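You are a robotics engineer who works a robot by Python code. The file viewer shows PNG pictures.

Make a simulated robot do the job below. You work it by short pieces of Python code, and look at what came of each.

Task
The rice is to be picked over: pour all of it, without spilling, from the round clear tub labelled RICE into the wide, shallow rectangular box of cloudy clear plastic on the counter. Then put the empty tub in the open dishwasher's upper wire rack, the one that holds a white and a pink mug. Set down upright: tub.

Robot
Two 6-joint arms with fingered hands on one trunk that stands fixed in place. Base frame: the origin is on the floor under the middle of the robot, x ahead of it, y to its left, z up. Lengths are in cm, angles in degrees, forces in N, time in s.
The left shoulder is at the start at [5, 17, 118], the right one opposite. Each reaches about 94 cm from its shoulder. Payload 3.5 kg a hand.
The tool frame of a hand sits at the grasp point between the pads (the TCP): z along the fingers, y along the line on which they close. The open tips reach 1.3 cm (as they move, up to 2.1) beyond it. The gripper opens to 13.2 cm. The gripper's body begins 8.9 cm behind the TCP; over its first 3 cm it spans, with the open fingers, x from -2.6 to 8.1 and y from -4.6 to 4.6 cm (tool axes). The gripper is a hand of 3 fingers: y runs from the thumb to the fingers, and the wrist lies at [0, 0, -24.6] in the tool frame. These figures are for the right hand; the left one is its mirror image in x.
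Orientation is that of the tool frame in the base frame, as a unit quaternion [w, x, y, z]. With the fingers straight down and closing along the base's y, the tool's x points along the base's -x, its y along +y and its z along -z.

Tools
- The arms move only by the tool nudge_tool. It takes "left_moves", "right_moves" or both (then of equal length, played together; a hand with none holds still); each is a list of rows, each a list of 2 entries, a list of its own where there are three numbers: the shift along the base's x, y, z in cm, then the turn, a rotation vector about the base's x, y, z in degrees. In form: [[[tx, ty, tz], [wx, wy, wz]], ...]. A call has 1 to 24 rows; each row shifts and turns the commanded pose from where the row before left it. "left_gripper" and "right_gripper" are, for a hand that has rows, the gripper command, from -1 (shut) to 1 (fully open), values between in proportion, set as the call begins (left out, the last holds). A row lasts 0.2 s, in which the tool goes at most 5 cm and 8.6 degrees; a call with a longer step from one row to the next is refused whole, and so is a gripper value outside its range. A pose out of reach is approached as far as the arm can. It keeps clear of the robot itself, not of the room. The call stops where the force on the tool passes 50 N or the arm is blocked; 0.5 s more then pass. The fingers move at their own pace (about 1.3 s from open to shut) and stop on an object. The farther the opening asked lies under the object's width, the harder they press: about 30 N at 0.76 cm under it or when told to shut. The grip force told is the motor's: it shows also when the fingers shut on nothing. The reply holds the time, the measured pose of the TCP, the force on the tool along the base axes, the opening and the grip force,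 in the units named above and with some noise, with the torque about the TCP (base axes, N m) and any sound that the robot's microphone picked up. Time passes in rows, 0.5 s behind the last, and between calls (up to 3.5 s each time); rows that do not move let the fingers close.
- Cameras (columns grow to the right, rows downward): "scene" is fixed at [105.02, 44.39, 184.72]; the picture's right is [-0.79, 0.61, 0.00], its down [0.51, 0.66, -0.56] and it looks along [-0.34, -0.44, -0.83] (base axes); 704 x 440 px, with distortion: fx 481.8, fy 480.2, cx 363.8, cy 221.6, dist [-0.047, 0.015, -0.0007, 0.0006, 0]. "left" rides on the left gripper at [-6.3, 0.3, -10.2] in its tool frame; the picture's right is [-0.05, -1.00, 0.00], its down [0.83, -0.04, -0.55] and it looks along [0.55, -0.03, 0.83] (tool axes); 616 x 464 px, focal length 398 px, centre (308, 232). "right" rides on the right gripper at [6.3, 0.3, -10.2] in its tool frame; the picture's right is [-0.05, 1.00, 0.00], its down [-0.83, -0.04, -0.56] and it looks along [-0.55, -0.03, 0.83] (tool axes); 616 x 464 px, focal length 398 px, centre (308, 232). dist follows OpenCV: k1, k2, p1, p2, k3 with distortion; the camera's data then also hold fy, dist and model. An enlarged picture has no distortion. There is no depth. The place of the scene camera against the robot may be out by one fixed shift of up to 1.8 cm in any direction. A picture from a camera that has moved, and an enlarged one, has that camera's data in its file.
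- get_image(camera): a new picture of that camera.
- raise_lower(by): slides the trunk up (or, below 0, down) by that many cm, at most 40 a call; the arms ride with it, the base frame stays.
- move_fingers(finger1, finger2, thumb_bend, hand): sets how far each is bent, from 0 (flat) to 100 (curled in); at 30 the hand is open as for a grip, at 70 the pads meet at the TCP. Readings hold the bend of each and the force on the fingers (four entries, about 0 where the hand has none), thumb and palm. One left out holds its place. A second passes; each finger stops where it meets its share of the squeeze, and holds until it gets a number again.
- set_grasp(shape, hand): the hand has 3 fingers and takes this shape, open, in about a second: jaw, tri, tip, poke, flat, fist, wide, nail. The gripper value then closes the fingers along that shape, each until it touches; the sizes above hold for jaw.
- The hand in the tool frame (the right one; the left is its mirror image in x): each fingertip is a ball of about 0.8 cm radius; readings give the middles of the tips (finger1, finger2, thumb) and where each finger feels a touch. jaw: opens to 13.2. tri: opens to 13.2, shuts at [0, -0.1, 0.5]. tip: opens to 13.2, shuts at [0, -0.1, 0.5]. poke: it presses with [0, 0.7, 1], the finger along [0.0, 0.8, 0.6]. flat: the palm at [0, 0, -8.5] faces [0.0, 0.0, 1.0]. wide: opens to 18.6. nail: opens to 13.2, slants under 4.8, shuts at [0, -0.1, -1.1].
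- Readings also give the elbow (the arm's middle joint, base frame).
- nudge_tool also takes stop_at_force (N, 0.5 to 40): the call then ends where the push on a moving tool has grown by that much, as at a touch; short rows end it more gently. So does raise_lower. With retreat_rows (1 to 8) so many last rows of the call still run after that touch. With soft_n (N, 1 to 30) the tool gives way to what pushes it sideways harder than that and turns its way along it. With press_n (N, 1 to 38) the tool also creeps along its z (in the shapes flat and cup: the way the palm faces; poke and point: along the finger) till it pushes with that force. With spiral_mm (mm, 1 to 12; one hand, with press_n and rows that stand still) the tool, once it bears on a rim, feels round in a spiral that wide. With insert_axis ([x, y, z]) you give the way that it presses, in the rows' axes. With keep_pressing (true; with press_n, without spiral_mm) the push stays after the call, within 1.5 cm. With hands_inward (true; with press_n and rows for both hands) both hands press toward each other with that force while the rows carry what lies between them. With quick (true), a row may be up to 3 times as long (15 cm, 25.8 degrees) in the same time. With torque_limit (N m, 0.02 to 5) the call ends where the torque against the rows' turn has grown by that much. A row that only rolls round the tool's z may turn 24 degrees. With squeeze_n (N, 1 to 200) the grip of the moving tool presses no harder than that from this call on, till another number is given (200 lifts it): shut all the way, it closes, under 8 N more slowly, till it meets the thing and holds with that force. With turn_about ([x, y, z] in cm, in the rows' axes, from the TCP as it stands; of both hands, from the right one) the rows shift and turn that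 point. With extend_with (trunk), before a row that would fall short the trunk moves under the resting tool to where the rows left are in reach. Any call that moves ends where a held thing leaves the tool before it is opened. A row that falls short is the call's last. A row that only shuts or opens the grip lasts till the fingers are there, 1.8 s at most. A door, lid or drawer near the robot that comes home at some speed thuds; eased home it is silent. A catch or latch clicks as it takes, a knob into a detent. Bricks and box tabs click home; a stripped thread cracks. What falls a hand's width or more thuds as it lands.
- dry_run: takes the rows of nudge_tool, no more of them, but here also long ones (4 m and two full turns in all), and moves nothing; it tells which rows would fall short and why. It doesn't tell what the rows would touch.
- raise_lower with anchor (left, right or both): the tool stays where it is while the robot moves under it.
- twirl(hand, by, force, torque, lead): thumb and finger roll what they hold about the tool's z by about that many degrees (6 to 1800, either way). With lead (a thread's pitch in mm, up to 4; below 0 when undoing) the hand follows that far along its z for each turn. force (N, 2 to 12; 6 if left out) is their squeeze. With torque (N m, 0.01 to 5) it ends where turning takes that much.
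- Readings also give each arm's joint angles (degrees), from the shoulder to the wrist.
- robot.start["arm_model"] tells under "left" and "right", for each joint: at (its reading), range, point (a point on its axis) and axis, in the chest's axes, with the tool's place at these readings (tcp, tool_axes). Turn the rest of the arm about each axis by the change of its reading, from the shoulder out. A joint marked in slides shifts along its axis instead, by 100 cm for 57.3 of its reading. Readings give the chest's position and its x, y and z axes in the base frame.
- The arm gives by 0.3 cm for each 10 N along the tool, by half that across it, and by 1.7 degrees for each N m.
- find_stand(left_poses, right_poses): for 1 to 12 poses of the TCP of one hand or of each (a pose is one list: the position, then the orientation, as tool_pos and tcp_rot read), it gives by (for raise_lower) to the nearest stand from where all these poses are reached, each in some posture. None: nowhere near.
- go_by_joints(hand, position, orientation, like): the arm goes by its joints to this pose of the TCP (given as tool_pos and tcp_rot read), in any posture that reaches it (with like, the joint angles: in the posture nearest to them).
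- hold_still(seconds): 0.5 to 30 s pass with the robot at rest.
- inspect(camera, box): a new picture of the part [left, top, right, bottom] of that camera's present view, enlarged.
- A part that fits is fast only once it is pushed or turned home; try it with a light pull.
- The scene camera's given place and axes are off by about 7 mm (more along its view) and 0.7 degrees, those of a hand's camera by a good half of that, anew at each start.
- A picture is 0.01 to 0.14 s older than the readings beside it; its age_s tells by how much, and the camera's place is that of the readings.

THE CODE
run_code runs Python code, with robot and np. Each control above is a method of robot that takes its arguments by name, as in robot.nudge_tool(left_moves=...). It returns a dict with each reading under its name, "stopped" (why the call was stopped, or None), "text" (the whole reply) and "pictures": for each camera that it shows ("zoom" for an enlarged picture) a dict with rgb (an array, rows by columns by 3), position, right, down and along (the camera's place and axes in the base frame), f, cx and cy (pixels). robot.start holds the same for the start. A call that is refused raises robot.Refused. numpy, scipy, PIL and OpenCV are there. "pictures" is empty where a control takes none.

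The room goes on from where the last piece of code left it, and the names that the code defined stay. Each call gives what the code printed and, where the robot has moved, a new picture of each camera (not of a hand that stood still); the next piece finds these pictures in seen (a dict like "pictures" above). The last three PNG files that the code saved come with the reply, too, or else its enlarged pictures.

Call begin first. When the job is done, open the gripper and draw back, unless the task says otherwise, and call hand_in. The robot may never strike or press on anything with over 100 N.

Request:
begin()

```text
The code runs in /workdir/runs/start0.
time_s: 0.0
left_tool_pos: [63.76, 20.58, 119.85]
left_tcp_rot: [0.0, 0.0, 1.0, 0.0]
left_contact_force: [0.1, 0.3, -0.5]
left_ft_torque: [-0.01, 0.0, -0.01]
left_width: 13.21
left_grip_force: 0.1
left_shape: jaw
left_bend: [30.0, 30.0, 30.0]
left_finger forces: [0.0, 0.1, 0.1, 0.0, 0.1, 0.0]
left_fingertips: [[-1.18, 7.44, 0.52], [1.18, 7.41, 0.45], [0.04, -7.41, 0.42]]
left_joint angles: [3.5, 114.3, 0.0, 12.9, 0.0, -114.3, 86.5]
left_elbow: [54.75, 19.98, 140.58]
right_tool_pos: [60.37, -29.31, 120.19]
right_tcp_rot: [0.003, 0.002, 1.0, 0.0]
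right_contact_force: [-0.2, -0.6, 0.5]
right_ft_torque: [0.02, 0.0, 0.01]
right_width: 13.19
right_grip_force: 0.1
right_shape: jaw
right_bend: [30.0, 30.0, 30.0]
right_finger forces: [0.1, 0.0, 0.1, 0.0, 0.1, 0.0]
right_fingertips: [[1.16, 7.43, 0.45], [-1.16, 7.4, 0.49], [0.05, -7.41, 0.39]]
right_joint angles: [12.6, 115.5, 0.0, 11.8, 0.1, -115.2, -102.5]
right_elbow: [51.24, -27.33, 140.46]
trunk travel left (down, up): [-66.5, 4.5]
chest position: [0.12, 0.02, 117.96]
chest axes: [[1.0, 0.0, -0.0011], [0.0, 1.0, 0.0001], [0.0011, -0.0001, 1.0]]
at 0 s; pictures: scene, right, left
```

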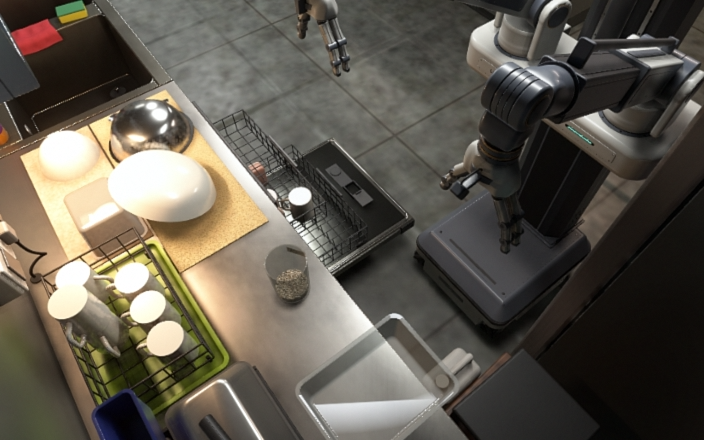

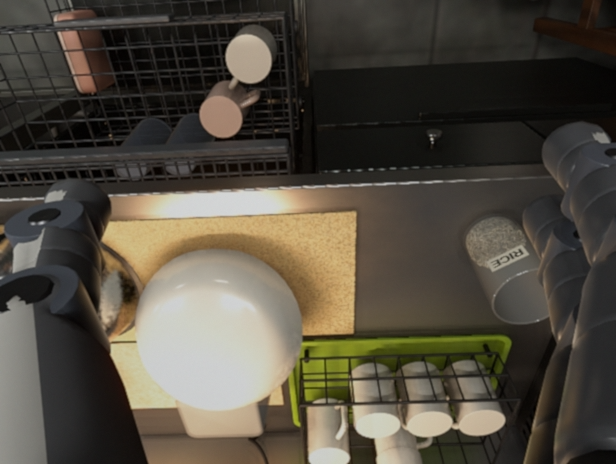

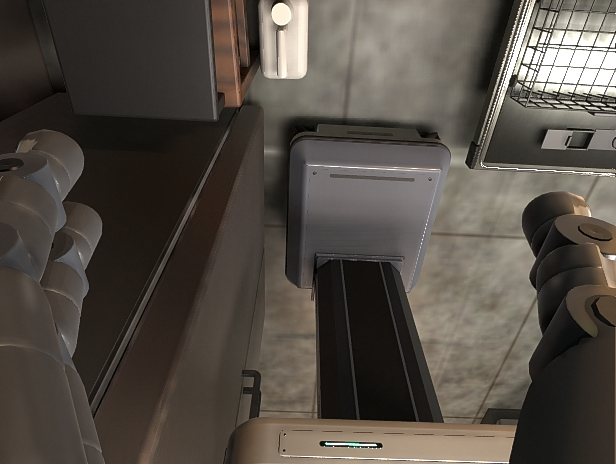

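```python
import json
from PIL import Image
print(robot.start.keys())
for k,v in robot.start['pictures'].items():
    print(k,{a:(b if a!='rgb' else b.shape) for a,b in v.items()})
print(robot.start['arm_model'])
r=robot.inspect(camera='scene',box=[230,200,500,440]); Image.fromarray(r['pictures']['zoom']['rgb']).save('a.png')
print({a:(b if a!='rgb' else b.shape) for a,b in r['pictures']['zoom'].items()})
r=robot.inspect(camera='scene',box=[190,90,430,290]); Image.fromarray(r['pictures']['zoom']['rgb']).save('b.png')
r=robot.inspect(camera='right',box=[0,0,330,220]); Image.fromarray(r['pictures']['zoom']['rgb']).save('c.png')
```

```text
dict_keys(['stopped', 'text', 'time_s', 'left_tool_pos', 'left_tcp_rot', 'left_contact_force', 'left_ft_torque', 'left_width', 'left_grip_force', 'left_shape', 'left_bend', 'left_finger forces', 'left_fingertips', 'left_joint angles', 'left_elbow', 'right_tool_pos', 'right_tcp_rot', 'right_contact_force', 'right_ft_torque', 'right_width', 'right_grip_force', 'right_shape', 'right_bend', 'right_finger forces', 'right_fingertips', 'right_joint angles', 'right_elbow', 'trunk travel left (down, up)', 'chest position', 'chest axes', 'pictures', 'arm_model'])
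scene {'position': array([105.02,  44.39, 184.72]), 'right': array([-0.7915,  0.6111,  0.    ]), 'down': array([ 0.508 ,  0.6579, -0.556 ]), 'along': array([-0.3398, -0.4401, -0.8312]), 'f': 481.8, 'cx': 363.8, 'cy': 221.6, 'fy': 480.2, 'dist': array([-0.047 ,  0.015 , -0.0007,  0.0006,  0.    ]), 'model': 'radial', 'age_s': 0.04, 'rgb': (440, 704, 3)}
right {'position': array([ 54.01, -29.1 , 130.3 ]), 'right': array([ 0.0531,  0.9986, -0.0014]), 'down': array([ 0.8277, -0.0432,  0.5596]), 'along': array([ 0.5588, -0.0308, -0.8287]), 'f': 398.5, 'cx': 308.0, 'cy': 232.0, 'age_s': 0.048, 'rgb': (464, 616, 3)}
left {'position': array([ 70.19,  20.89, 130.05]), 'right': array([ 5.320e-02, -9.985e-01, -1.000e-04]), 'down': array([-0.8299, -0.0443,  0.5561]), 'along': array([-0.5554, -0.0294, -0.8311]), 'f': 398.5, 'cx': 308.0, 'cy': 232.0, 'age_s': 0.043, 'rgb': (464, 616, 3)}
{'left': {'at': [3.54, 114.35, 0.0, 12.92, 0.0, -114.35, 86.46], 'range': [[-107.0, 107.0], [38.0, 138.0], [0.0, 0.0], [0.0, 16.0], [-164.0, 164.0], [-115.0, 115.0], [-172.0, 172.0]], 'point': [[4.89, 17.01, -12.92], [4.87, 17.01, 0.08], [32.14, 18.7, 12.48], [54.46, 20.08, 22.62], [54.46, 20.08, 22.62], [63.55, 20.64, 26.76], [63.56, 20.64, 20.26]], 'axis': [[-0.0011, 0.0001, 1.0], [0.0617, -0.9981, 0.0002], [0.0, 0.0, 0.0], [0.9089, 0.0563, 0.4133], [-0.9089, -0.0563, -0.4133], [0.0617, -0.9981, 0.0001], [-0.0011, 0.0001, 1.0]], 'slides': [False, False, False, True, False, False, False], 'tcp': [63.58, 20.64, 2.12], 'tool_axes': [[-1.0, 0.0, -0.0011], [0.0, 1.0, -0.0001], [0.0011, -0.0001, -1.0]]}, 'right': {'at': [12.61, 115.54, 0.0, 11.75, 0.06, -115.17, -102.49], 'range': [[-107.0, 107.0], [38.0, 138.0], [0.0, 0.0], [0.0, 16.0], [-164.0, 164.0], [-115.0, 115.0], [-172.0, 172.0]], 'point': [[4.89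, -16.99, -12.92], [4.87, -16.99, 0.08], [31.27, -22.89, 13.05], [51.09, -27.33, 22.78], [51.09, -27.33, 22.78], [59.89, -29.3, 27.1], [59.94, -29.3, 20.6]], 'axis': [[0.0011, -0.0001, -1.0], [-0.2183, -0.9759, -0.0001], [0.0, 0.0, 0.0], [0.88, -0.1969, 0.4321], [0.88, -0.1969, 0.4321], [-0.2178, -0.976, -0.0011], [0.0077, -0.0006, -1.0]], 'slides': [False, False, False, True, False, False, False], 'tcp': [60.08, -29.31, 2.46], 'tool_axes': [[-1.0, 0.0015, -0.0077], [0.0015, 1.0, -0.0006], [0.0077, -0.0006, -1.0]]}}
{'position': array([105.02,  44.39, 184.72]), 'right': array([-0.7915,  0.6111,  0.    ]), 'down': array([ 0.508 ,  0.6579, -0.556 ]), 'along': array([-0.3398, -0.4401, -0.8312]), 'f': 872.2, 'cx': 350.0, 'cy': 39.3, 'age_s': 0.04, 'rgb': (442, 704, 3)}
at 0 s; pictures: a.png, b.png, c.png
```

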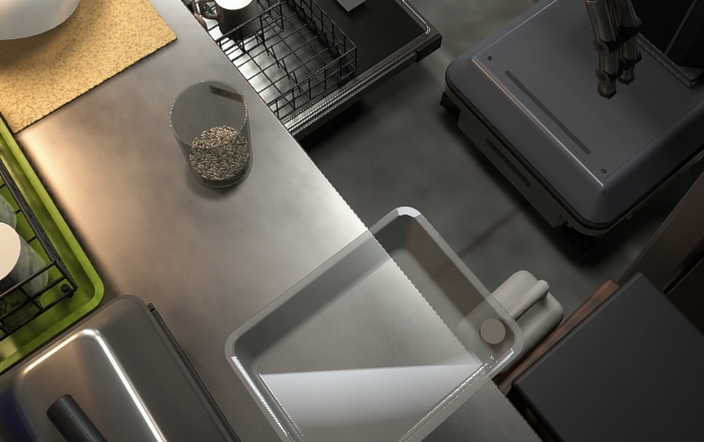

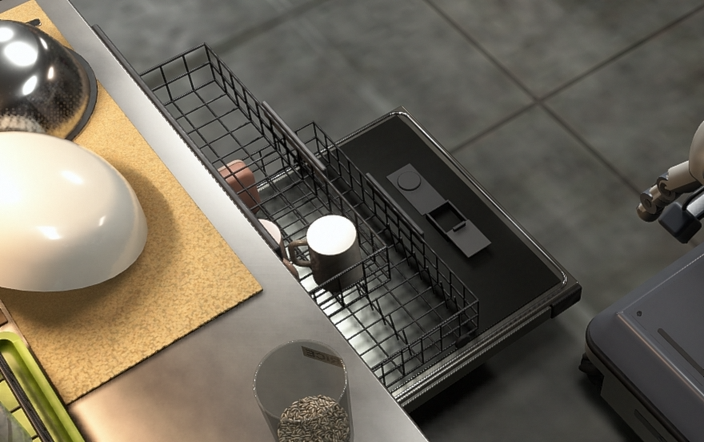

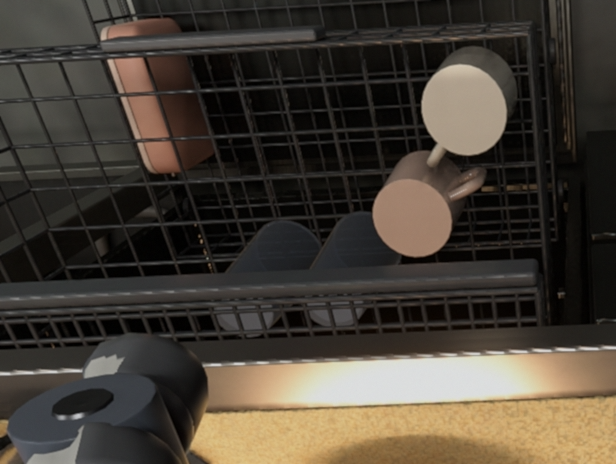

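```python
import cv2
from scipy.spatial.transform import Rotation as Rot
def ray(c,u,v):
    if 'dist' in c and c.get('dist') is not None:
        K=np.array([[c['f'],0,c['cx']],[0,c.get('fy',c['f']),c['cy']],[0,0,1]])
        x,y=cv2.undistortPoints(np.array([[[u,v]]],float),K,np.array(c['dist']))[0,0]
    else:
        x=(u-c['cx'])/c['f'];y=(v-c['cy'])/c['f']
    d=x*np.array(c['right'])+y*np.array(c['down'])+np.array(c['along'])
    return np.array(c['position']),d/np.linalg.norm(d)
def onz(c,u,v,z):
    o,d=ray(c,u,v);return o+d*(z-o[2])/d[2]
def tri(*obs):
    A=np.zeros((3,3));b=np.zeros(3);L=[]
    for c,u,v in obs:
        o,d=ray(c,u,v);M=np.eye(3)-np.outer(d,d);A+=M;b+=M@o;L.append((o,M))
    p=np.linalg.solve(A,b)
    return p.round(2),[round(float(np.linalg.norm(M@(p-o))),2) for o,M in L]
def proj(c,P):
    P=np.atleast_2d(np.array(P,float))-np.array(c['position'])
    x=P@c['right']/(P@c['along']);y=P@c['down']/(P@c['along'])
    if 'dist' in c and c.get('dist') is not None:
        k1,k2,p1,p2,k3=c['dist'];r2=x*x+y*y;k=1+k1*r2+k2*r2*r2+k3*r2**3
        x,y=x*k+2*p1*x*y+p2*(r2+2*x*x),y*k+p1*(r2+2*y*y)+2*p2*x*y
    return np.c_[c['cx']+c['f']*x,c['cy']+c.get('fy',c['f'])*y]
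S0=robot.start['pictures']['scene'];R0=robot.start['pictures']['right'];L0=robot.start['pictures']['left']
print('mat corner',tri((S0,268,222),(R0,356,211)))
print('mat corner2',tri((S0,181,272),(R0,355,335)))
print('tub top',tri((S0,287,261),(R0,522,297)))
print('rice top',tri((S0,291,283),(R0,497,240)))
print('white mug',tri((S0,300,197),(R0,249,58)))
print('rack corner',tri((S0,326,205),(R0,284,12)))
def zoom(cam,box,name):
    r=robot.inspect(camera=cam,box=box);c=r['pictures']['zoom'];Image.fromarray(c['rgb']).save(name);return c
Z1=zoom('right',[430,190,590,340],'a.png')
Z2=zoom('scene',[240,230,340,310],'b.png')
Z3=zoom('scene',[280,300,500,440],'c.png')
```

```text
mat corner (array([ 82.77, -24.11,  83.1 ]), [0.09, 0.09])
mat corner2 (array([106.88, -23.99,  83.9 ]), [0.05, 0.05])
tub top (array([87.82, -5.26, 95.33]), [0.44, 0.44])
rice top (array([87.63, -4.85, 85.  ]), [0.41, 0.41])
white mug (array([ 65.76, -39.  ,  64.02]), [0.05, 0.05])
rack corner (array([ 60.06, -33.22,  61.25]), [0.08, 0.08])
at 0 s; pictures: a.png, b.png, c.png
```

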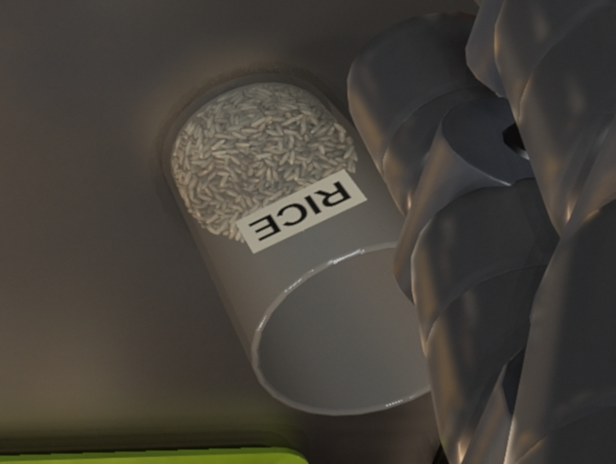

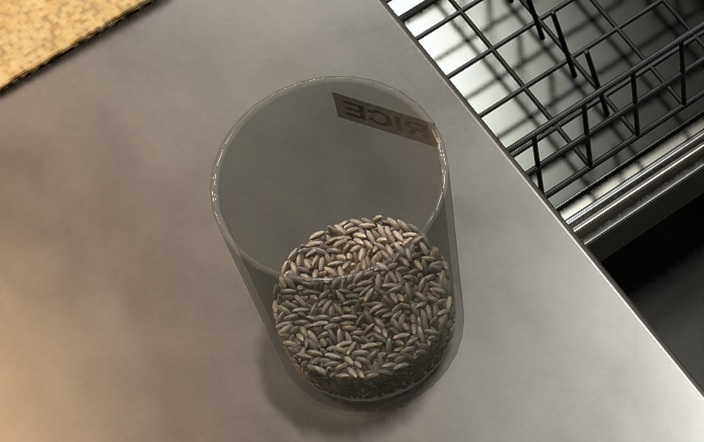

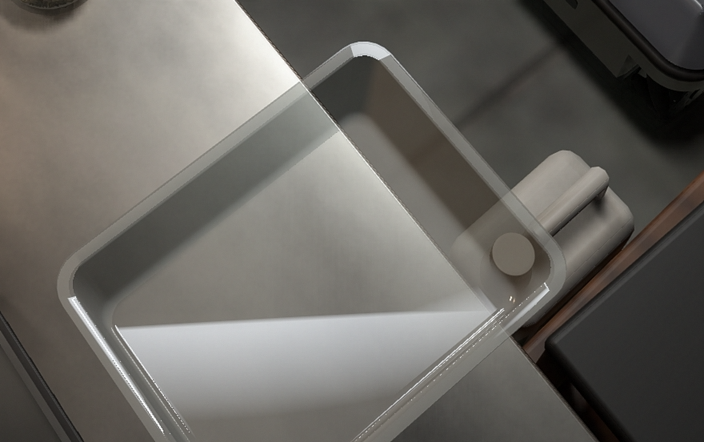

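```python
print('dark box corner',tri((S0,522,349),(L0,218,120)))
print('jug cap',tri((S0,443,380),(L0,281,14)))
print('dw door corner',tri((S0,413,221),(L0,469,166)))
for u,v in [(216,135),(300,245),(345,290),(400,355),(465,435)]: print('edge',onz(S0,u,v,83.3).round(1))
for u,v in [(100,195),(300,186),(520,178)]: print('edge R',onz(R0,u,v,83.3).round(1))
for z in (88,92,96):
    print(z,[onz(Z3,u,v,z).round(1) for u,v in [(364,33),(48,282),(577,280)]])
for u,v in [(240,107),(65,93),(100,440),(264,107),(262,330)]:
    print([onz(L0,u,v,z).round(1) for z in (0,60,83,90)])
last=robot.start
def q2R(q): return Rot.from_quat([q[1],q[2],q[3],q[0]])
def R2q(R): x,y,z,w=R.as_quat();return [float(w),float(x),float(y),float(z)]
def pose(h): return np.array(last[h+'_tool_pos'],float),q2R(last[h+'_tcp_rot'])
def show(r,h):
    print('t',r['time_s'],'stopped',r['stopped'],'pos',r[h+'_tool_pos'],'F',r[h+'_contact_force'],'T',r[h+'_ft_torque'],'w',r[h+'_width'],'g',r[h+'_grip_force'],'J',r[h+'_joint angles'],'chest',r['chest position'][2])
    M=q2R(r[h+'_tcp_rot']).as_matrix();print('   x',M[:,0].round(3),'y',M[:,1].round(3),'z',M[:,2].round(3))
    for l in r['text'].split('\n'):
        if 'sound' in l or 'short' in l or 'heard' in l: print('   !',l)
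def mkrows(p0,R0_,p1,R1,step=3.,ang=6.,n=None):
    d=np.array(p1,float)-p0;w=(R1*R0_.inv()).as_rotvec(degrees=True)
    if n is None:n=max(1,int(np.ceil(max(np.linalg.norm(d)/step,np.linalg.norm(w)/ang))))
    return [[(d/n).tolist(),(w/n).tolist()] for i in range(n)]
def play(h,rows,**k):
    global last
    for i in range(0,len(rows),24):
        last=robot.nudge_tool(**{h+'_moves':rows[i:i+24]},**k)
        if last['stopped']:break
    show(last,h);return last
def go(h,p=None,R=None,step=3.,ang=6.,dry=False,**k):
    p0,Ra=pose(h)
    rows=mkrows(p0,Ra,p0 if p is None else p,Ra if R is None else R,step,ang)
    if dry:
        rows=mkrows(p0,Ra,p0 if p is None else p,Ra if R is None else R,n=min(24,len(rows)))
        r=robot.dry_run(**{h+'_moves':rows});print(r['text']);return r
    return play(h,rows,**k)
def side(yaw,pitch,roll=0):
    # tool z: heading yaw, pitch below horizontal; tool x up (right hand camera on top)
    base=Rot.from_matrix(np.array([[0,0,1],[0,-1,0],[1,0,0]]).T)
    return Rot.from_euler('z',yaw,degrees=True)*Rot.from_euler('y',pitch,degrees=True)*base*Rot.from_euler('z',roll,degrees=True)
print(side(0,90).as_matrix().round(2), pose('right')[1].as_matrix().round(2))
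```

```text
dark box corner (array([45.52, 36.24, 58.52]), [0.48, 0.48])
jug cap (array([61.2 , 26.42, 36.25]), [0.48, 0.48])
dw door corner (array([ 29.68, -22.94,  35.97]), [0.43, 0.43])
edge [ 79.  -59.5  83.3]
edge [ 80.2 -13.4  83.3]
edge [78.7  3.2 83.3]
edge [78.5 22.7 83.3]
edge [78.8 43.  83.3]
edge R [ 78.3 -58.4  83.3]
edge R [ 78.3 -31.5  83.3]
edge R [78.7 -2.8 83.3]
88 [array([74.4, 15.5, 88. ]), array([101.1,  16.3,  88. ]), array([74.5, 36.6, 88. ])]
92 [array([75.7, 16.7, 92. ]), array([101.2,  17.4,  92. ]), array([75.7, 37. , 92. ])]
96 [array([77. , 17.9, 96. ]), array([101.4,  18.6,  96. ]), array([77. , 37.3, 96. ])]
[array([30.9, 40.9,  0. ]), array([49. , 31.7, 60. ]), array([56. , 28.1, 83. ]), array([58.1, 27.1, 90. ])]
[array([32.3, 96.4,  0. ]), array([49.8, 61.5, 60. ]), array([56.5, 48.2, 83. ]), array([58.5, 44.1, 90. ])]
[array([-174.2,  133.6,    0. ]), array([-61.5,  81.6,  60. ]), array([-18.2,  61.7,  83. ]), array([-5.1, 55.6, 90. ])]
[array([31.3, 33.1,  0. ]), array([49.2, 27.5, 60. ]), array([56.1, 25.3, 83. ]), array([58.2, 24.7, 90. ])]
[array([-73.2,  34.9,   0. ]), array([-7.1, 28.5, 60. ]), array([18.3, 26. , 83. ]), array([26. , 25.2, 90. ])]
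[[ 1.  0.  0.]
 [ 0. -1.  0.]
 [ 0.  0. -1.]] [[-1.    0.    0.01]
 [ 0.    1.   -0.  ]
 [-0.01  0.   -1.  ]]
at 0 s; pictures: none, as the robot has not moved
```

```python
go('left',[74,17,125],side(-5,35,180),dry=True)
go('left',[74,17,125],side(-5,35,180))
go('right',[45,-50,108],pose('right')[1],dry=True)
```

```text
every row is in reach
left fingertips at the last pose, as now bent (base frame): [[75.6, 24.3, 125.9], [74.3, 24.4, 123.9], [73.6, 9.5, 125.0]]
t 3.1 stopped None pos [73.97, 17.09, 125.17] F [0.2, 0.4, 0.0] T [-0.02, -0.03, 0.0] w 13.21 g 0.0 J [2.3, 113.7, 0.0, 6.5, 7.1, -59.1, 82.3] chest 117.96
   x [-0.573  0.047 -0.818] y [ 0.088  0.996 -0.004] z [ 0.815 -0.074 -0.575]
every row is in reach
right fingertips at the last pose, as now bent (base frame): [[43.6, -42.6, 107.6], [46.0, -42.6, 107.6], [44.8, -57.5, 107.7]]
at 3 s; pictures: scene, left
```

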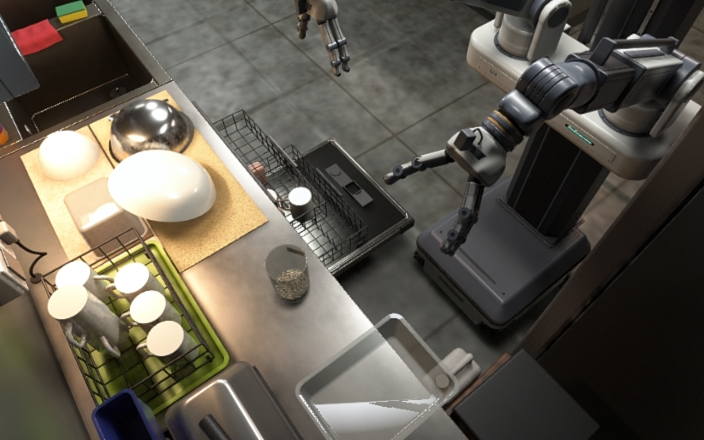

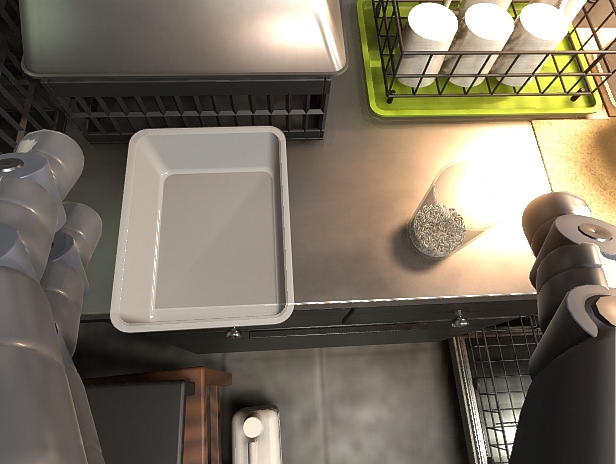

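```python
L1=seen['left'];S1=seen['scene']
ZL=zoom('left',[90,100,390,350],'a.png')
ZT=zoom('left',[390,140,540,280],'b.png')
print('box corners')
print(tri((Z3,364,42),(L1,288,318)))
print(tri((Z3,57,282),(L1,283,131)))
print(tri((Z3,567,280),(L1,116,327)))
go('right',[48,-52,103],pose('right')[1])
R1=last['pictures']['right'] if 'right' in last['pictures'] else None
print(last['pictures'].keys())
```

```text
box corners
(array([76.28, 17.58, 92.82]), [0.19, 0.19])
(array([100.84,  17.54,  91.69]), [0.13, 0.13])
(array([76.22, 36.42, 91.53]), [0.21, 0.21])
t 6.5 stopped None pos [47.95, -51.84, 103.18] F [0.5, -0.2, 0.9] T [0.01, -0.02, -0.05] w 13.19 g 0.0 J [39.2, 100.3, 0.0, 8.0, 0.2, -100.0, -129.0] chest 117.96
   x [-1.     0.004 -0.006] y [0.004 1.    0.   ] z [ 0.006 -0.    -1.   ]
dict_keys([])
at 6 s; pictures: scene, right, a.png, b.png
```

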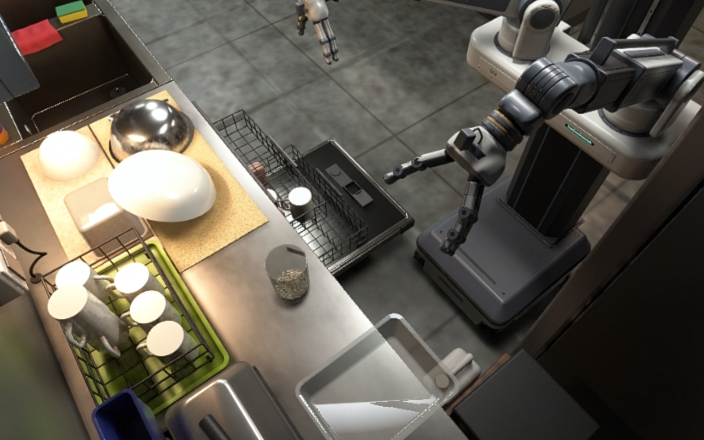

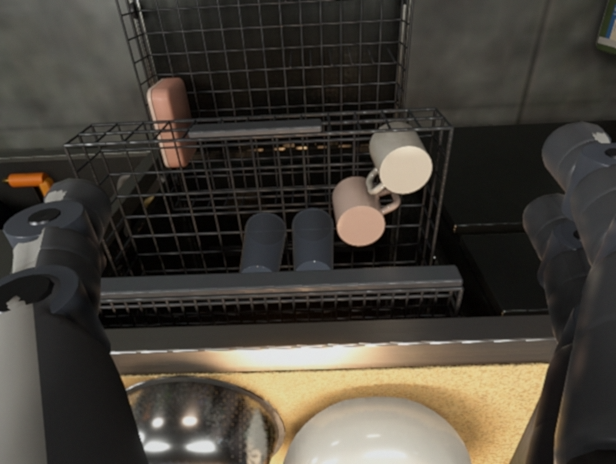

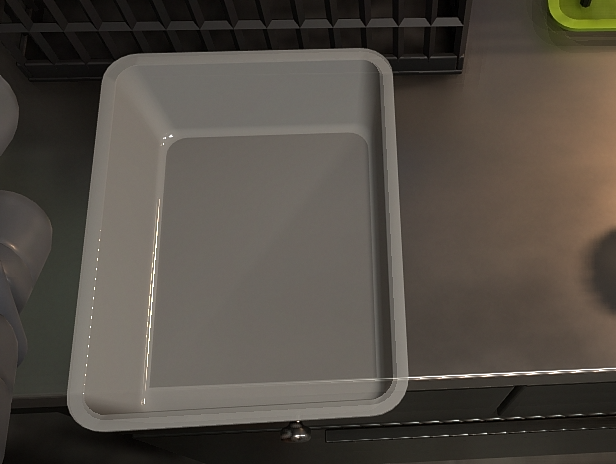

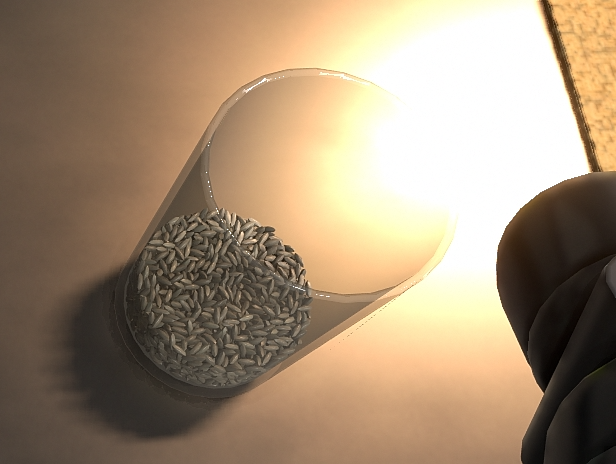

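```python
R1=seen['right'];S2=seen['scene']
ZR=zoom('right',[50,90,290,330],'a.png')
ZR2=zoom('right',[240,90,480,330],'b.png')
ZS=zoom('scene',[200,100,340,240],'c.png')
from scipy.optimize import least_squares
def fitcircle(obs,x0):
    def f(p):
        return [np.linalg.norm(onz(c,u,v,p[2])[:2]-p[:2])-p[3] for c,pts in obs for u,v in pts]
    s=least_squares(f,x0);return s.x.round(2),np.abs(s.fun).max().round(2)
rimT=[(310,69),(250,85),(215,122),(202,170),(215,222),(260,275),(340,301),(410,285),(450,240),(380,85)]
rimS=[(330,76),(260,98),(211,190),(235,255),(310,284),(400,255),(448,175),(420,110)]
rimR=[(252,355),(275,303),(330,263),(390,245),(275,397),(340,414),(400,403)]
print(fitcircle([(ZT,rimT),(Z2,rimS)],[87,-5,95,4]))
print(fitcircle([(ZT,rimT),(Z1,rimR)],[87,-5,95,4]))
print(fitcircle([(ZT,rimT),(Z1,rimR),(Z2,rimS)],[87,-5,95,4]))
botT=[(116,300),(125,345),(160,383),(210,398),(250,390)]
botS=[(300,385),(350,403),(410,395),(450,365),(464,325)]
botR=[(165,150),(180,110),(220,82),(270,72),(315,82)]
print(fitcircle([(ZT,botT),(Z1,botR),(Z2,botS)],[87,-5,83,4]))
print('mat corner',tri((S0,268,222),(R0,356,211)),tri((S0,181,272),(R0,355,335),(L1,531,121)))
for u,v in [(296,302),(400,297),(530,292)]:print(onz(L1,u,v,83.3).round(1))
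for z in (91,92,93):print([onz(ZL,u,v,z).round(1) for u,v in [(240,51),(400,230),(240,423),(84,230)]])
for z in (91,92,93):print([onz(ZL,u,v,z).round(1) for u,v in [(240,63),(385,230),(240,409),(98,230)]])
print([onz(ZL,u,v,83.5).round(1) for u,v in [(260,134),(373,230),(240,409),(160,230)]])
```

```text
(array([88.24, -3.69, 96.85,  4.48]), np.float64(0.42))
(array([88.99, -4.27, 94.93,  4.51]), np.float64(0.38))
(array([88.36, -4.37, 95.6 ,  4.56]), np.float64(0.66))
(array([88.18, -4.31, 82.42,  3.67]), np.float64(0.63))
mat corner (array([ 82.77, -24.11,  83.1 ]), [0.09, 0.09]) (array([107.2 , -23.76,  83.73]), [0.45, 0.2, 0.58])
[79.7 16.5 83.3]
[79.7  2.4 83.3]
[ 79.6 -15.8  83.3]
[array([102.2,  28. ,  91. ]), array([87.9, 17.1, 91. ]), array([75.9, 27.1, 91. ]), array([88.6, 37.5, 91. ])]
[array([101.5,  27.8,  92. ]), array([87.4, 17.1, 92. ]), array([75.7, 26.9, 92. ]), array([88.2, 37. , 92. ])]
[array([100.8,  27.6,  93. ]), array([87. , 17.1, 93. ]), array([75.6, 26.7, 93. ]), array([87.8, 36.6, 93. ])]
[array([101.2,  28. ,  91. ]), array([87.9, 18.1, 91. ]), array([76.7, 27.1, 91. ]), array([88.6, 36.6, 91. ])]
[array([100.5,  27.8,  92. ]), array([87.5, 18.1, 92. ]), array([76.5, 26.9, 92. ]), array([88.2, 36.2, 92. ])]
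[array([99.8, 27.5, 93. ]), array([87.1, 18.1, 93. ]), array([76.4, 26.7, 93. ]), array([87.8, 35.8, 93. ])]
[array([99.7, 27.8, 83.5]), array([91. , 19. , 83.5]), array([77.9, 28.6, 83.5]), array([91.6, 35.1, 83.5])]
at 6 s; pictures: a.png, b.png, c.png
```

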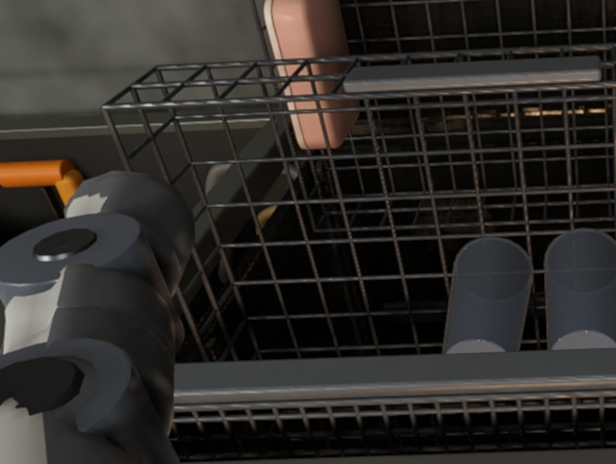

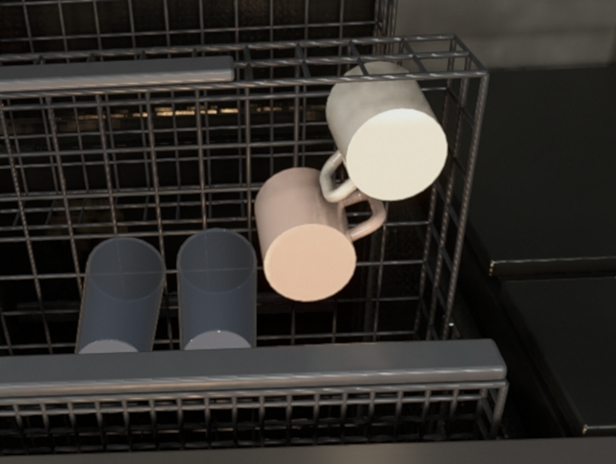

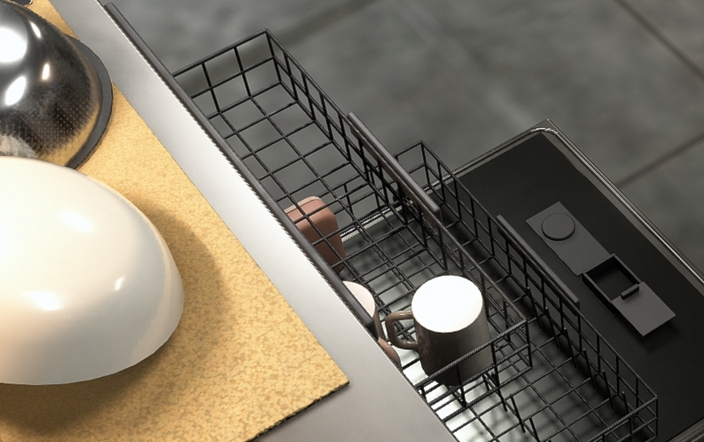

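```python
print('top R',tri((ZR,105,107),(ZS,267,30)))
print('bot R',tri((ZR,157,68),(ZS,274,82)))
print('top L',tri((ZR2,485,72),(ZS,527,320)))
print('bot L',tri((ZR2,455,37),(ZS,530,367)))
print('handle R',tri((ZR,345,80),(ZS,351,115)))
print('handle L',tri((ZR2,232,69),(ZS,437,208)))
print('tray L',tri((ZR2,505,372),(ZS,372,320)), tri((ZR2,505,372),(R0,288,141)))
print('mug',tri((ZR2,397,154),(ZS,447,304)), tri((ZR2,310,262),(R0,221,116)))
print('glass',tri((ZR2,122,268),(R0,150,135)),tri((ZR2,217,258),(R0,196,130)))
for z in (52,53,54):
  print([onz(ZR,u,v,z).round(1) for u,v in [(330,112),(330,153),(330,197),(330,240),(330,290),(330,350)]])
  print([onz(ZR,u,v,z).round(1) for u,v in [(198,160),(234,160),(273,158),(311,157),(350,155),(388,154),(427,152)]])
```

```text
top R (array([ 60.  , -84.98,  63.28]), [0.37, 0.37])
bot R (array([ 60.45, -85.7 ,  54.53]), [0.63, 0.63])
top L (array([ 60.09, -33.73,  62.7 ]), [0.16, 0.16])
bot L (array([ 60.3 , -33.63,  54.61]), [0.05, 0.05])
handle R (array([ 59.13, -68.2 ,  62.8 ]), [0.27, 0.27])
handle L (array([ 59.11, -50.94,  63.17]), [0.19, 0.19])
tray L (array([ 75.71, -34.02,  75.41]), [0.0, 0.0]) (array([ 75.66, -33.55,  74.95]), [0.5, 0.5])
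mug (array([ 65.52, -39.49,  63.69]), [0.04, 0.04]) (array([ 74.92, -45.23,  62.64]), [0.01, 0.01])
glass (array([ 80.23, -61.56,  54.56]), [0.26, 0.26]) (array([ 80.16, -52.75,  53.5 ]), [0.12, 0.12])
[array([ 65.3, -73.4,  52. ]), array([ 69. , -74.2,  52. ]), array([ 73.3, -75.2,  52. ]), array([ 77.8, -76.2,  52. ]), array([ 83.4, -77.6,  52. ]), array([ 90.9, -79.3,  52. ])]
[array([ 69.1, -85.9,  52. ]), array([ 69.3, -82.7,  52. ]), array([ 69.2, -79.3,  52. ]), array([ 69.3, -76. ,  52. ]), array([ 69.3, -72.5,  52. ]), array([ 69.4, -69.2,  52. ]), array([ 69.4, -65.8,  52. ])]
[array([ 64.9, -73. ,  53. ]), array([ 68.6, -73.8,  53. ]), array([ 72.8, -74.8,  53. ]), array([ 77.2, -75.8,  53. ]), array([ 82.7, -77.1,  53. ]), array([ 90.1, -78.8,  53. ])]
[array([ 68.6, -85.3,  53. ]), array([ 68.8, -82.2,  53. ]), array([ 68.8, -78.8,  53. ]), array([ 68.9, -75.6,  53. ]), array([ 68.9, -72.2,  53. ]), array([ 68.9, -68.9,  53. ]), array([ 68.9, -65.6,  53. ])]
[array([ 64.5, -72.6,  54. ]), array([ 68.1, -73.5,  54. ]), array([ 72.3, -74.4,  54. ]), array([ 76.6, -75.4,  54. ]), array([ 82. , -76.7,  54. ]), array([ 89.2, -78.4,  54. ])]
[array([ 68.2, -84.7,  54. ]), array([ 68.3, -81.7,  54. ]), array([ 68.3, -78.4,  54. ]), array([ 68.4, -75.2,  54. ]), array([ 68.4, -71.8,  54. ]), array([ 68.5, -68.6,  54. ]), array([ 68.5, -65.3,  54. ])]
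at 6 s; pictures: none, as the robot has not moved
```

```python
rows=[[[0,0,0],[0,0,-180/24]]]*24
print(robot.dry_run(right_moves=rows)['text'])
play('right',rows)
go('right',[62,-38,112],side(-20,45),dry=True)
go('right',[62,-38,112],side(-20,45))
go('right',[76,-26,110],side(50,10),dry=True)
```

```text
every row is in reach
right fingertips at the last pose, as now bent (base frame): [[49.1, -59.4, 102.6], [46.7, -59.4, 102.7], [47.9, -44.5, 102.8]]
t 11.7 stopped None pos [48.06, -51.82, 103.18] F [0.4, -0.5, -0.2] T [0.01, -0.03, 0.01] w 13.19 g 0.0 J [39.0, 100.2, 0.0, 8.2, -0.4, -100.6, 51.3] chest 117.96
   x [ 1.    -0.004 -0.012] y [-0.004 -1.     0.   ] z [-0.012  0.    -1.   ]
every row is in reach
right fingertips at the last pose, as now bent (base frame): [[60.4, -45.5, 112.5], [58.9, -44.9, 110.8], [64.7, -31.2, 111.7]]
t 14.7 stopped None pos [61.88, -38.1, 111.92] F [0.5, -1.0, 1.3] T [0.01, -0.02, 0.01] w 13.19 g 0.0 J [20.6, 104.8, 0.0, 1.5, 0.6, -59.6, 89.3] chest 117.96
   x [ 0.664 -0.24   0.708] y [-0.338 -0.941 -0.002] z [ 0.667 -0.238 -0.706]
every row is in reach
right fingertips at the last pose, as now bent (base frame): [[82.1, -30.3, 111.1], [81.8, -30.6, 108.8], [70.5, -20.9, 110.0]]
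at 15 s; pictures: scene, right
```

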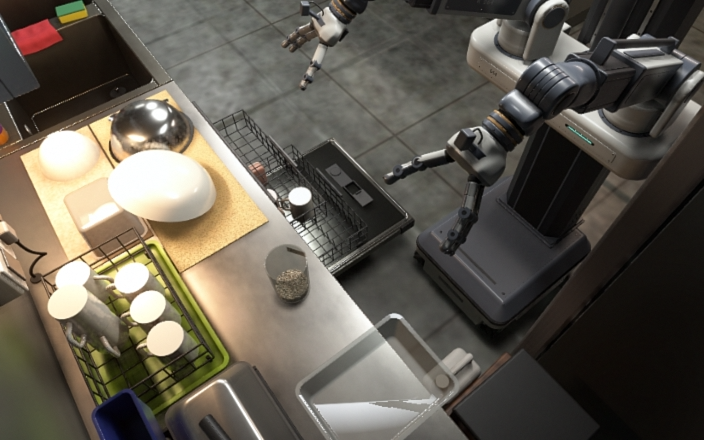

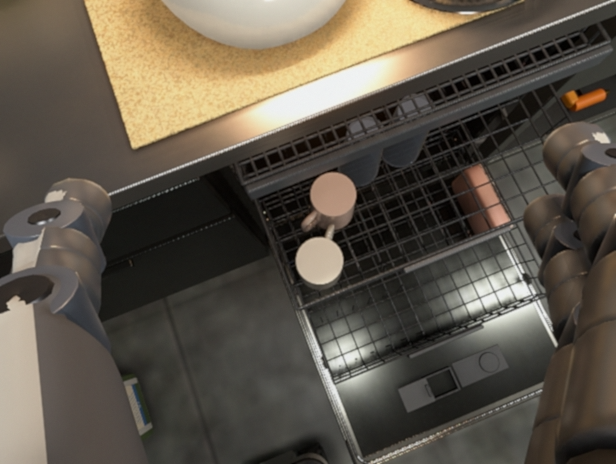

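```python
R2=seen['right']
go('right',[76,-26,110],side(55,5))
print(robot.find_stand(left_poses=[[88.4,-4.3,88.5]+R2q(side(-14.3,0,180)),[89,33,101]+R2q(side(11,0,180+135))])['text'])
go('left',[74,-0.6,104],side(-14.3,0,180),dry=True)
```

```text
t 18.6 stopped None pos [76.03, -26.1, 109.83] F [0.3, -0.3, 0.1] T [0.0, -0.03, 0.0] w 13.19 g 0.2 J [27.2, 84.7, 0.0, 12.7, 85.8, -81.7, -4.5] chest 117.95
   x [0.053 0.07  0.996] y [ 0.818 -0.576 -0.003] z [ 0.573  0.815 -0.088]
by: -20.0
left hand would fall short: row 8, 9, 10 (row 8: the arm can't take that pose from this posture; short by 0.8 cm and 1.0 degrees; another posture of the arm reaches the last pose; with extend_with the robot looks for a place from which the rows are in reach)
left fingertips at the last pose, as now bent (base frame): [[76.2, 6.4, 105.2], [76.2, 6.4, 102.8], [72.5, -8.0, 104.0]]
at 19 s; pictures: scene, right
```

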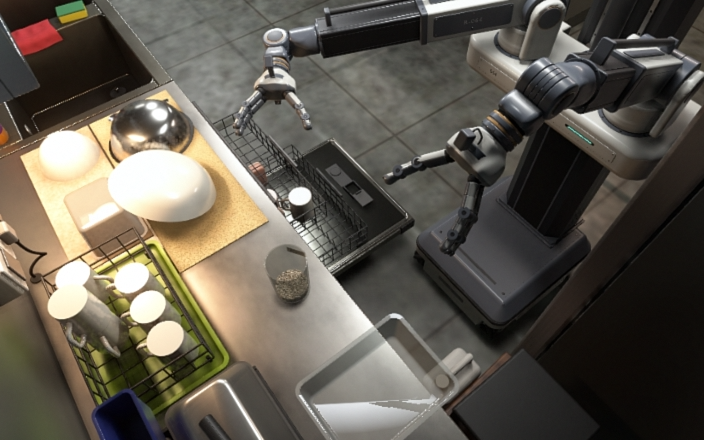

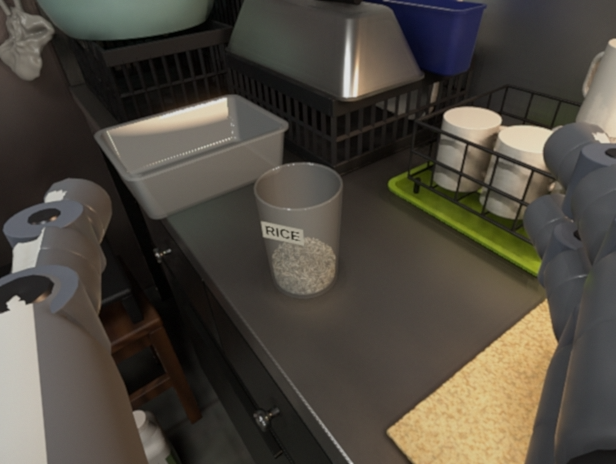

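```python
R3=seen['right']
ZA=zoom('right',[0,0,320,240],'a.png')
ZB=zoom('right',[200,150,400,310],'b.png')
ZC=zoom('left',[0,0,240,180],'c.png')
```

```text
at 19 s; pictures: a.png, b.png, c.png
```

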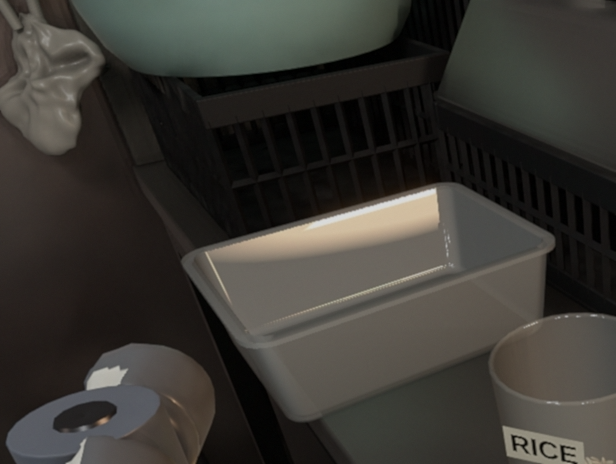

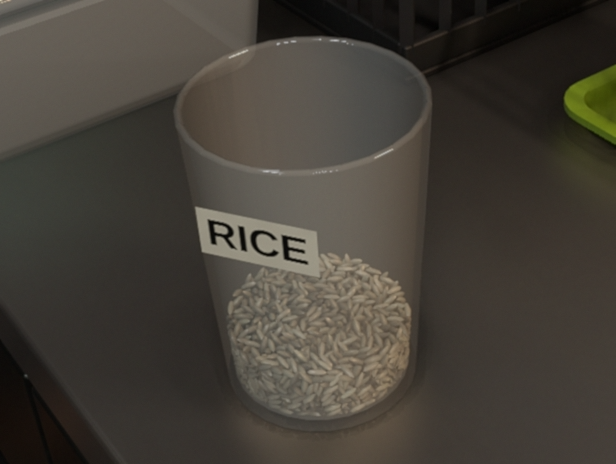

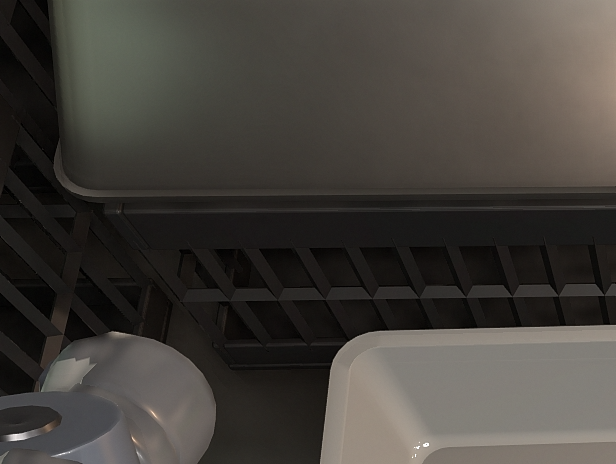

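```python
rimB=[(176,108),(195,75),(250,45),(310,37),(380,50),(425,85),(430,110),(390,153),(300,173),(220,160)]
botB=[(232,380),(260,415),(320,431),(380,414),(412,375)]
print(fitcircle([(ZT,rimT),(ZB,rimB)],[87,-5,95,4]))
print(fitcircle([(ZT,rimT),(Z1,rimR),(Z2,rimS),(ZB,rimB)],[87,-5,95,4]))
print(fitcircle([(ZT,botT),(Z1,botR),(Z2,botS),(ZB,botB)],[87,-5,83,4]))
print(fitcircle([(ZT,botT),(ZB,botB)],[87,-5,83,4]))
print('box',tri((ZA,245,345),(L1,288,318),(Z3,364,42)),tri((ZA,553,240),(L1,283,131),(Z3,57,282)),tri((ZA,184,258),(L1,116,327),(Z3,567,280)))
print('crate base',onz(ZC,165,290,83.3).round(1),onz(ZC,230,368,83.3).round(1))
go('left',[72,20,125],side(25,30,180))
```

```text
(array([89.18, -4.29, 95.22,  4.56]), np.float64(0.32))
(array([88.61, -4.52, 95.49,  4.54]), np.float64(0.65))
(array([88.46, -4.47, 82.61,  3.85]), np.float64(0.73))
(array([89.22, -4.2 , 82.26,  4.04]), np.float64(0.28))
box (array([76.28, 17.31, 91.23]), [0.31, 0.45, 0.49]) (array([101.2 ,  17.35,  91.17]), [0.45, 0.09, 0.46]) (array([76.3 , 36.47, 90.88]), [0.31, 0.16, 0.43])
crate base [111.1  51.2  83.3] [105.4  46.6  83.3]
t 20.2 stopped None pos [72.03, 20.04, 125.01] F [-0.3, 0.4, 1.0] T [0.01, 0.01, -0.01] w 13.21 g 0.1 J [-7.2, 112.0, 0.0, 5.5, -32.3, -60.4, 124.8] chest 117.96
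   x [-0.451 -0.213 -0.867] y [-0.426  0.905 -0.001] z [ 0.785  0.369 -0.498]
at 20 s; pictures: scene, left
```

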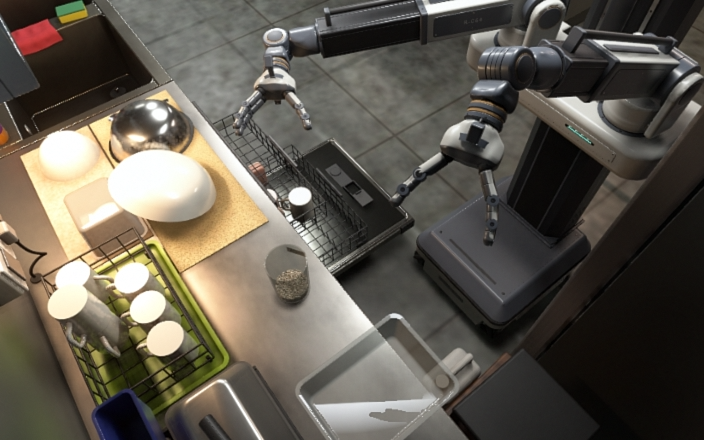

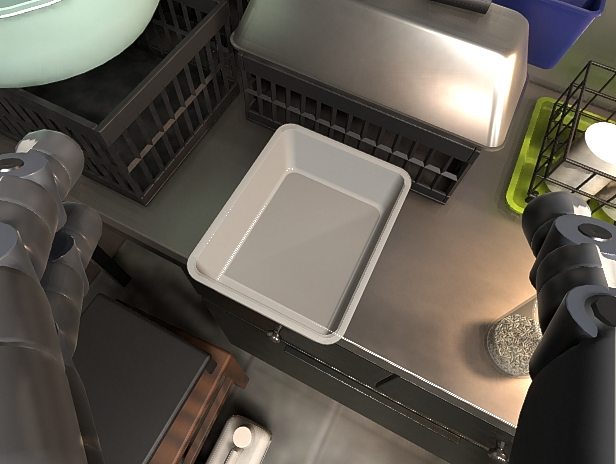

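```python
L2=seen['left']
print('crate',onz(L2,146,205,83).round(1),onz(L2,238,90,83).round(1),tri((L2,100,133),(ZA,200,100)))
print('box',tri((ZA,245,345),(L2,334,342)),tri((ZA,553,240),(L2,409,176)),tri((ZA,184,258),(L2,189,273)),tri((ZA,450,184),(L2,284,126)))
for z in (108,114,120):print([onz(L2,u,v,z).round(1) for u,v in [(60,80),(125,45),(158,5)]])
def Lradial(p): return np.degrees(np.arctan2(p[1]-17.03,p[0]-5.0))
T=np.array([88.9,-4.3]);hd=Lradial(T);print(hd)
hv=np.array([np.cos(np.radians(hd)),np.sin(np.radians(hd))])
p=np.r_[T-hv*13,108]
go('left',p,side(hd,20,180),dry=True)
go('left',p,side(hd,20,180))
go('left',np.r_[T-hv*13,100],side(hd,0,180),dry=True)
```

```text
crate [83.8 50.9 83. ] [110.4  51.1  83. ] (array([84.09, 51.  , 99.18]), [0.32, 0.32])
box (array([76.62, 17.4 , 90.93]), [0.13, 0.13]) (array([101.84,  17.7 ,  90.82]), [0.11, 0.11]) (array([76.34, 36.03, 90.81]), [0.19, 0.19]) (array([101.9 ,  37.05,  90.3 ]), [0.29, 0.29])
[array([ 82.7,  50. , 108. ]), array([ 89.4,  47.9, 108. ]), array([ 95.9,  48.8, 108. ])]
[array([ 79.3,  43. , 114. ]), array([ 84.4,  41.4, 114. ]), array([ 89.6,  42.1, 114. ])]
[array([ 75.8,  36. , 120. ]), array([ 79.5,  34.8, 120. ]), array([ 83.2,  35.3, 120. ])]
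-14.264186139241678
every row is in reach
left fingertips at the last pose, as now bent (base frame): [[78.9, 5.8, 109.0], [78.1, 6.0, 106.7], [74.7, -8.5, 107.8]]
t 22.7 stopped None pos [76.28, -1.39, 107.9] F [-0.1, 0.5, 0.0] T [0.02, 0.02, 0.0] w 13.21 g 0.1 J [-14.6, 88.2, 0.0, 4.8, -1.1, -18.1, 91.0] chest 117.96
   x [-0.332  0.086 -0.939] y [0.246 0.969 0.002] z [ 0.911 -0.23  -0.343]
every row is in reach
left fingertips at the last pose, as now bent (base frame): [[78.6, 6.2, 101.3], [78.6, 6.2, 98.9], [74.8, -8.2, 100.1]]
at 23 s; pictures: scene, left
```

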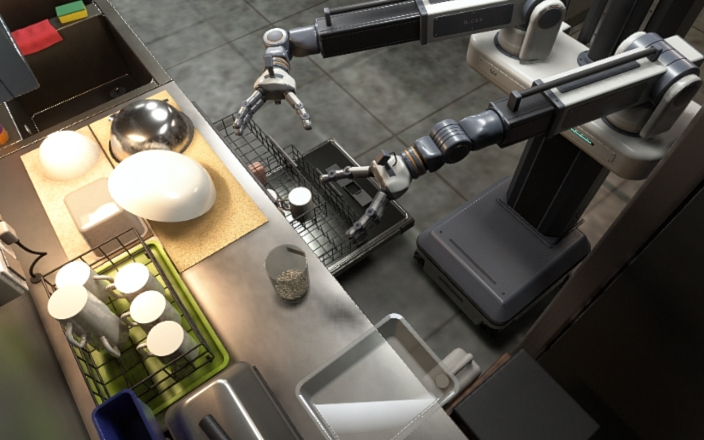

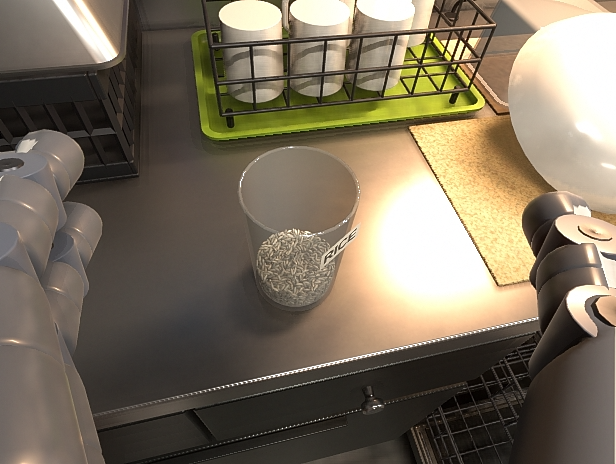

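```python
L3=seen['left']
ZD=zoom('left',[190,135,430,315],'a.png')
go('left',np.r_[T-hv*13,100],side(hd,0,180),step=1.5,ang=3)
ZE=zoom('left',[170,120,450,330],'b.png')
```

```text
t 24.6 stopped None pos [76.35, -0.74, 100.14] F [0.0, -0.6, 0.2] T [0.01, 0.0, -0.03] w 13.21 g 0.1 J [-13.8, 70.1, 0.0, 5.7, -1.1, 19.7, 90.7] chest 117.96
   x [-0.003  0.008 -1.   ] y [0.246 0.969 0.006] z [ 0.969 -0.246 -0.005]
at 25 s; pictures: scene, left, a.png, b.png
```

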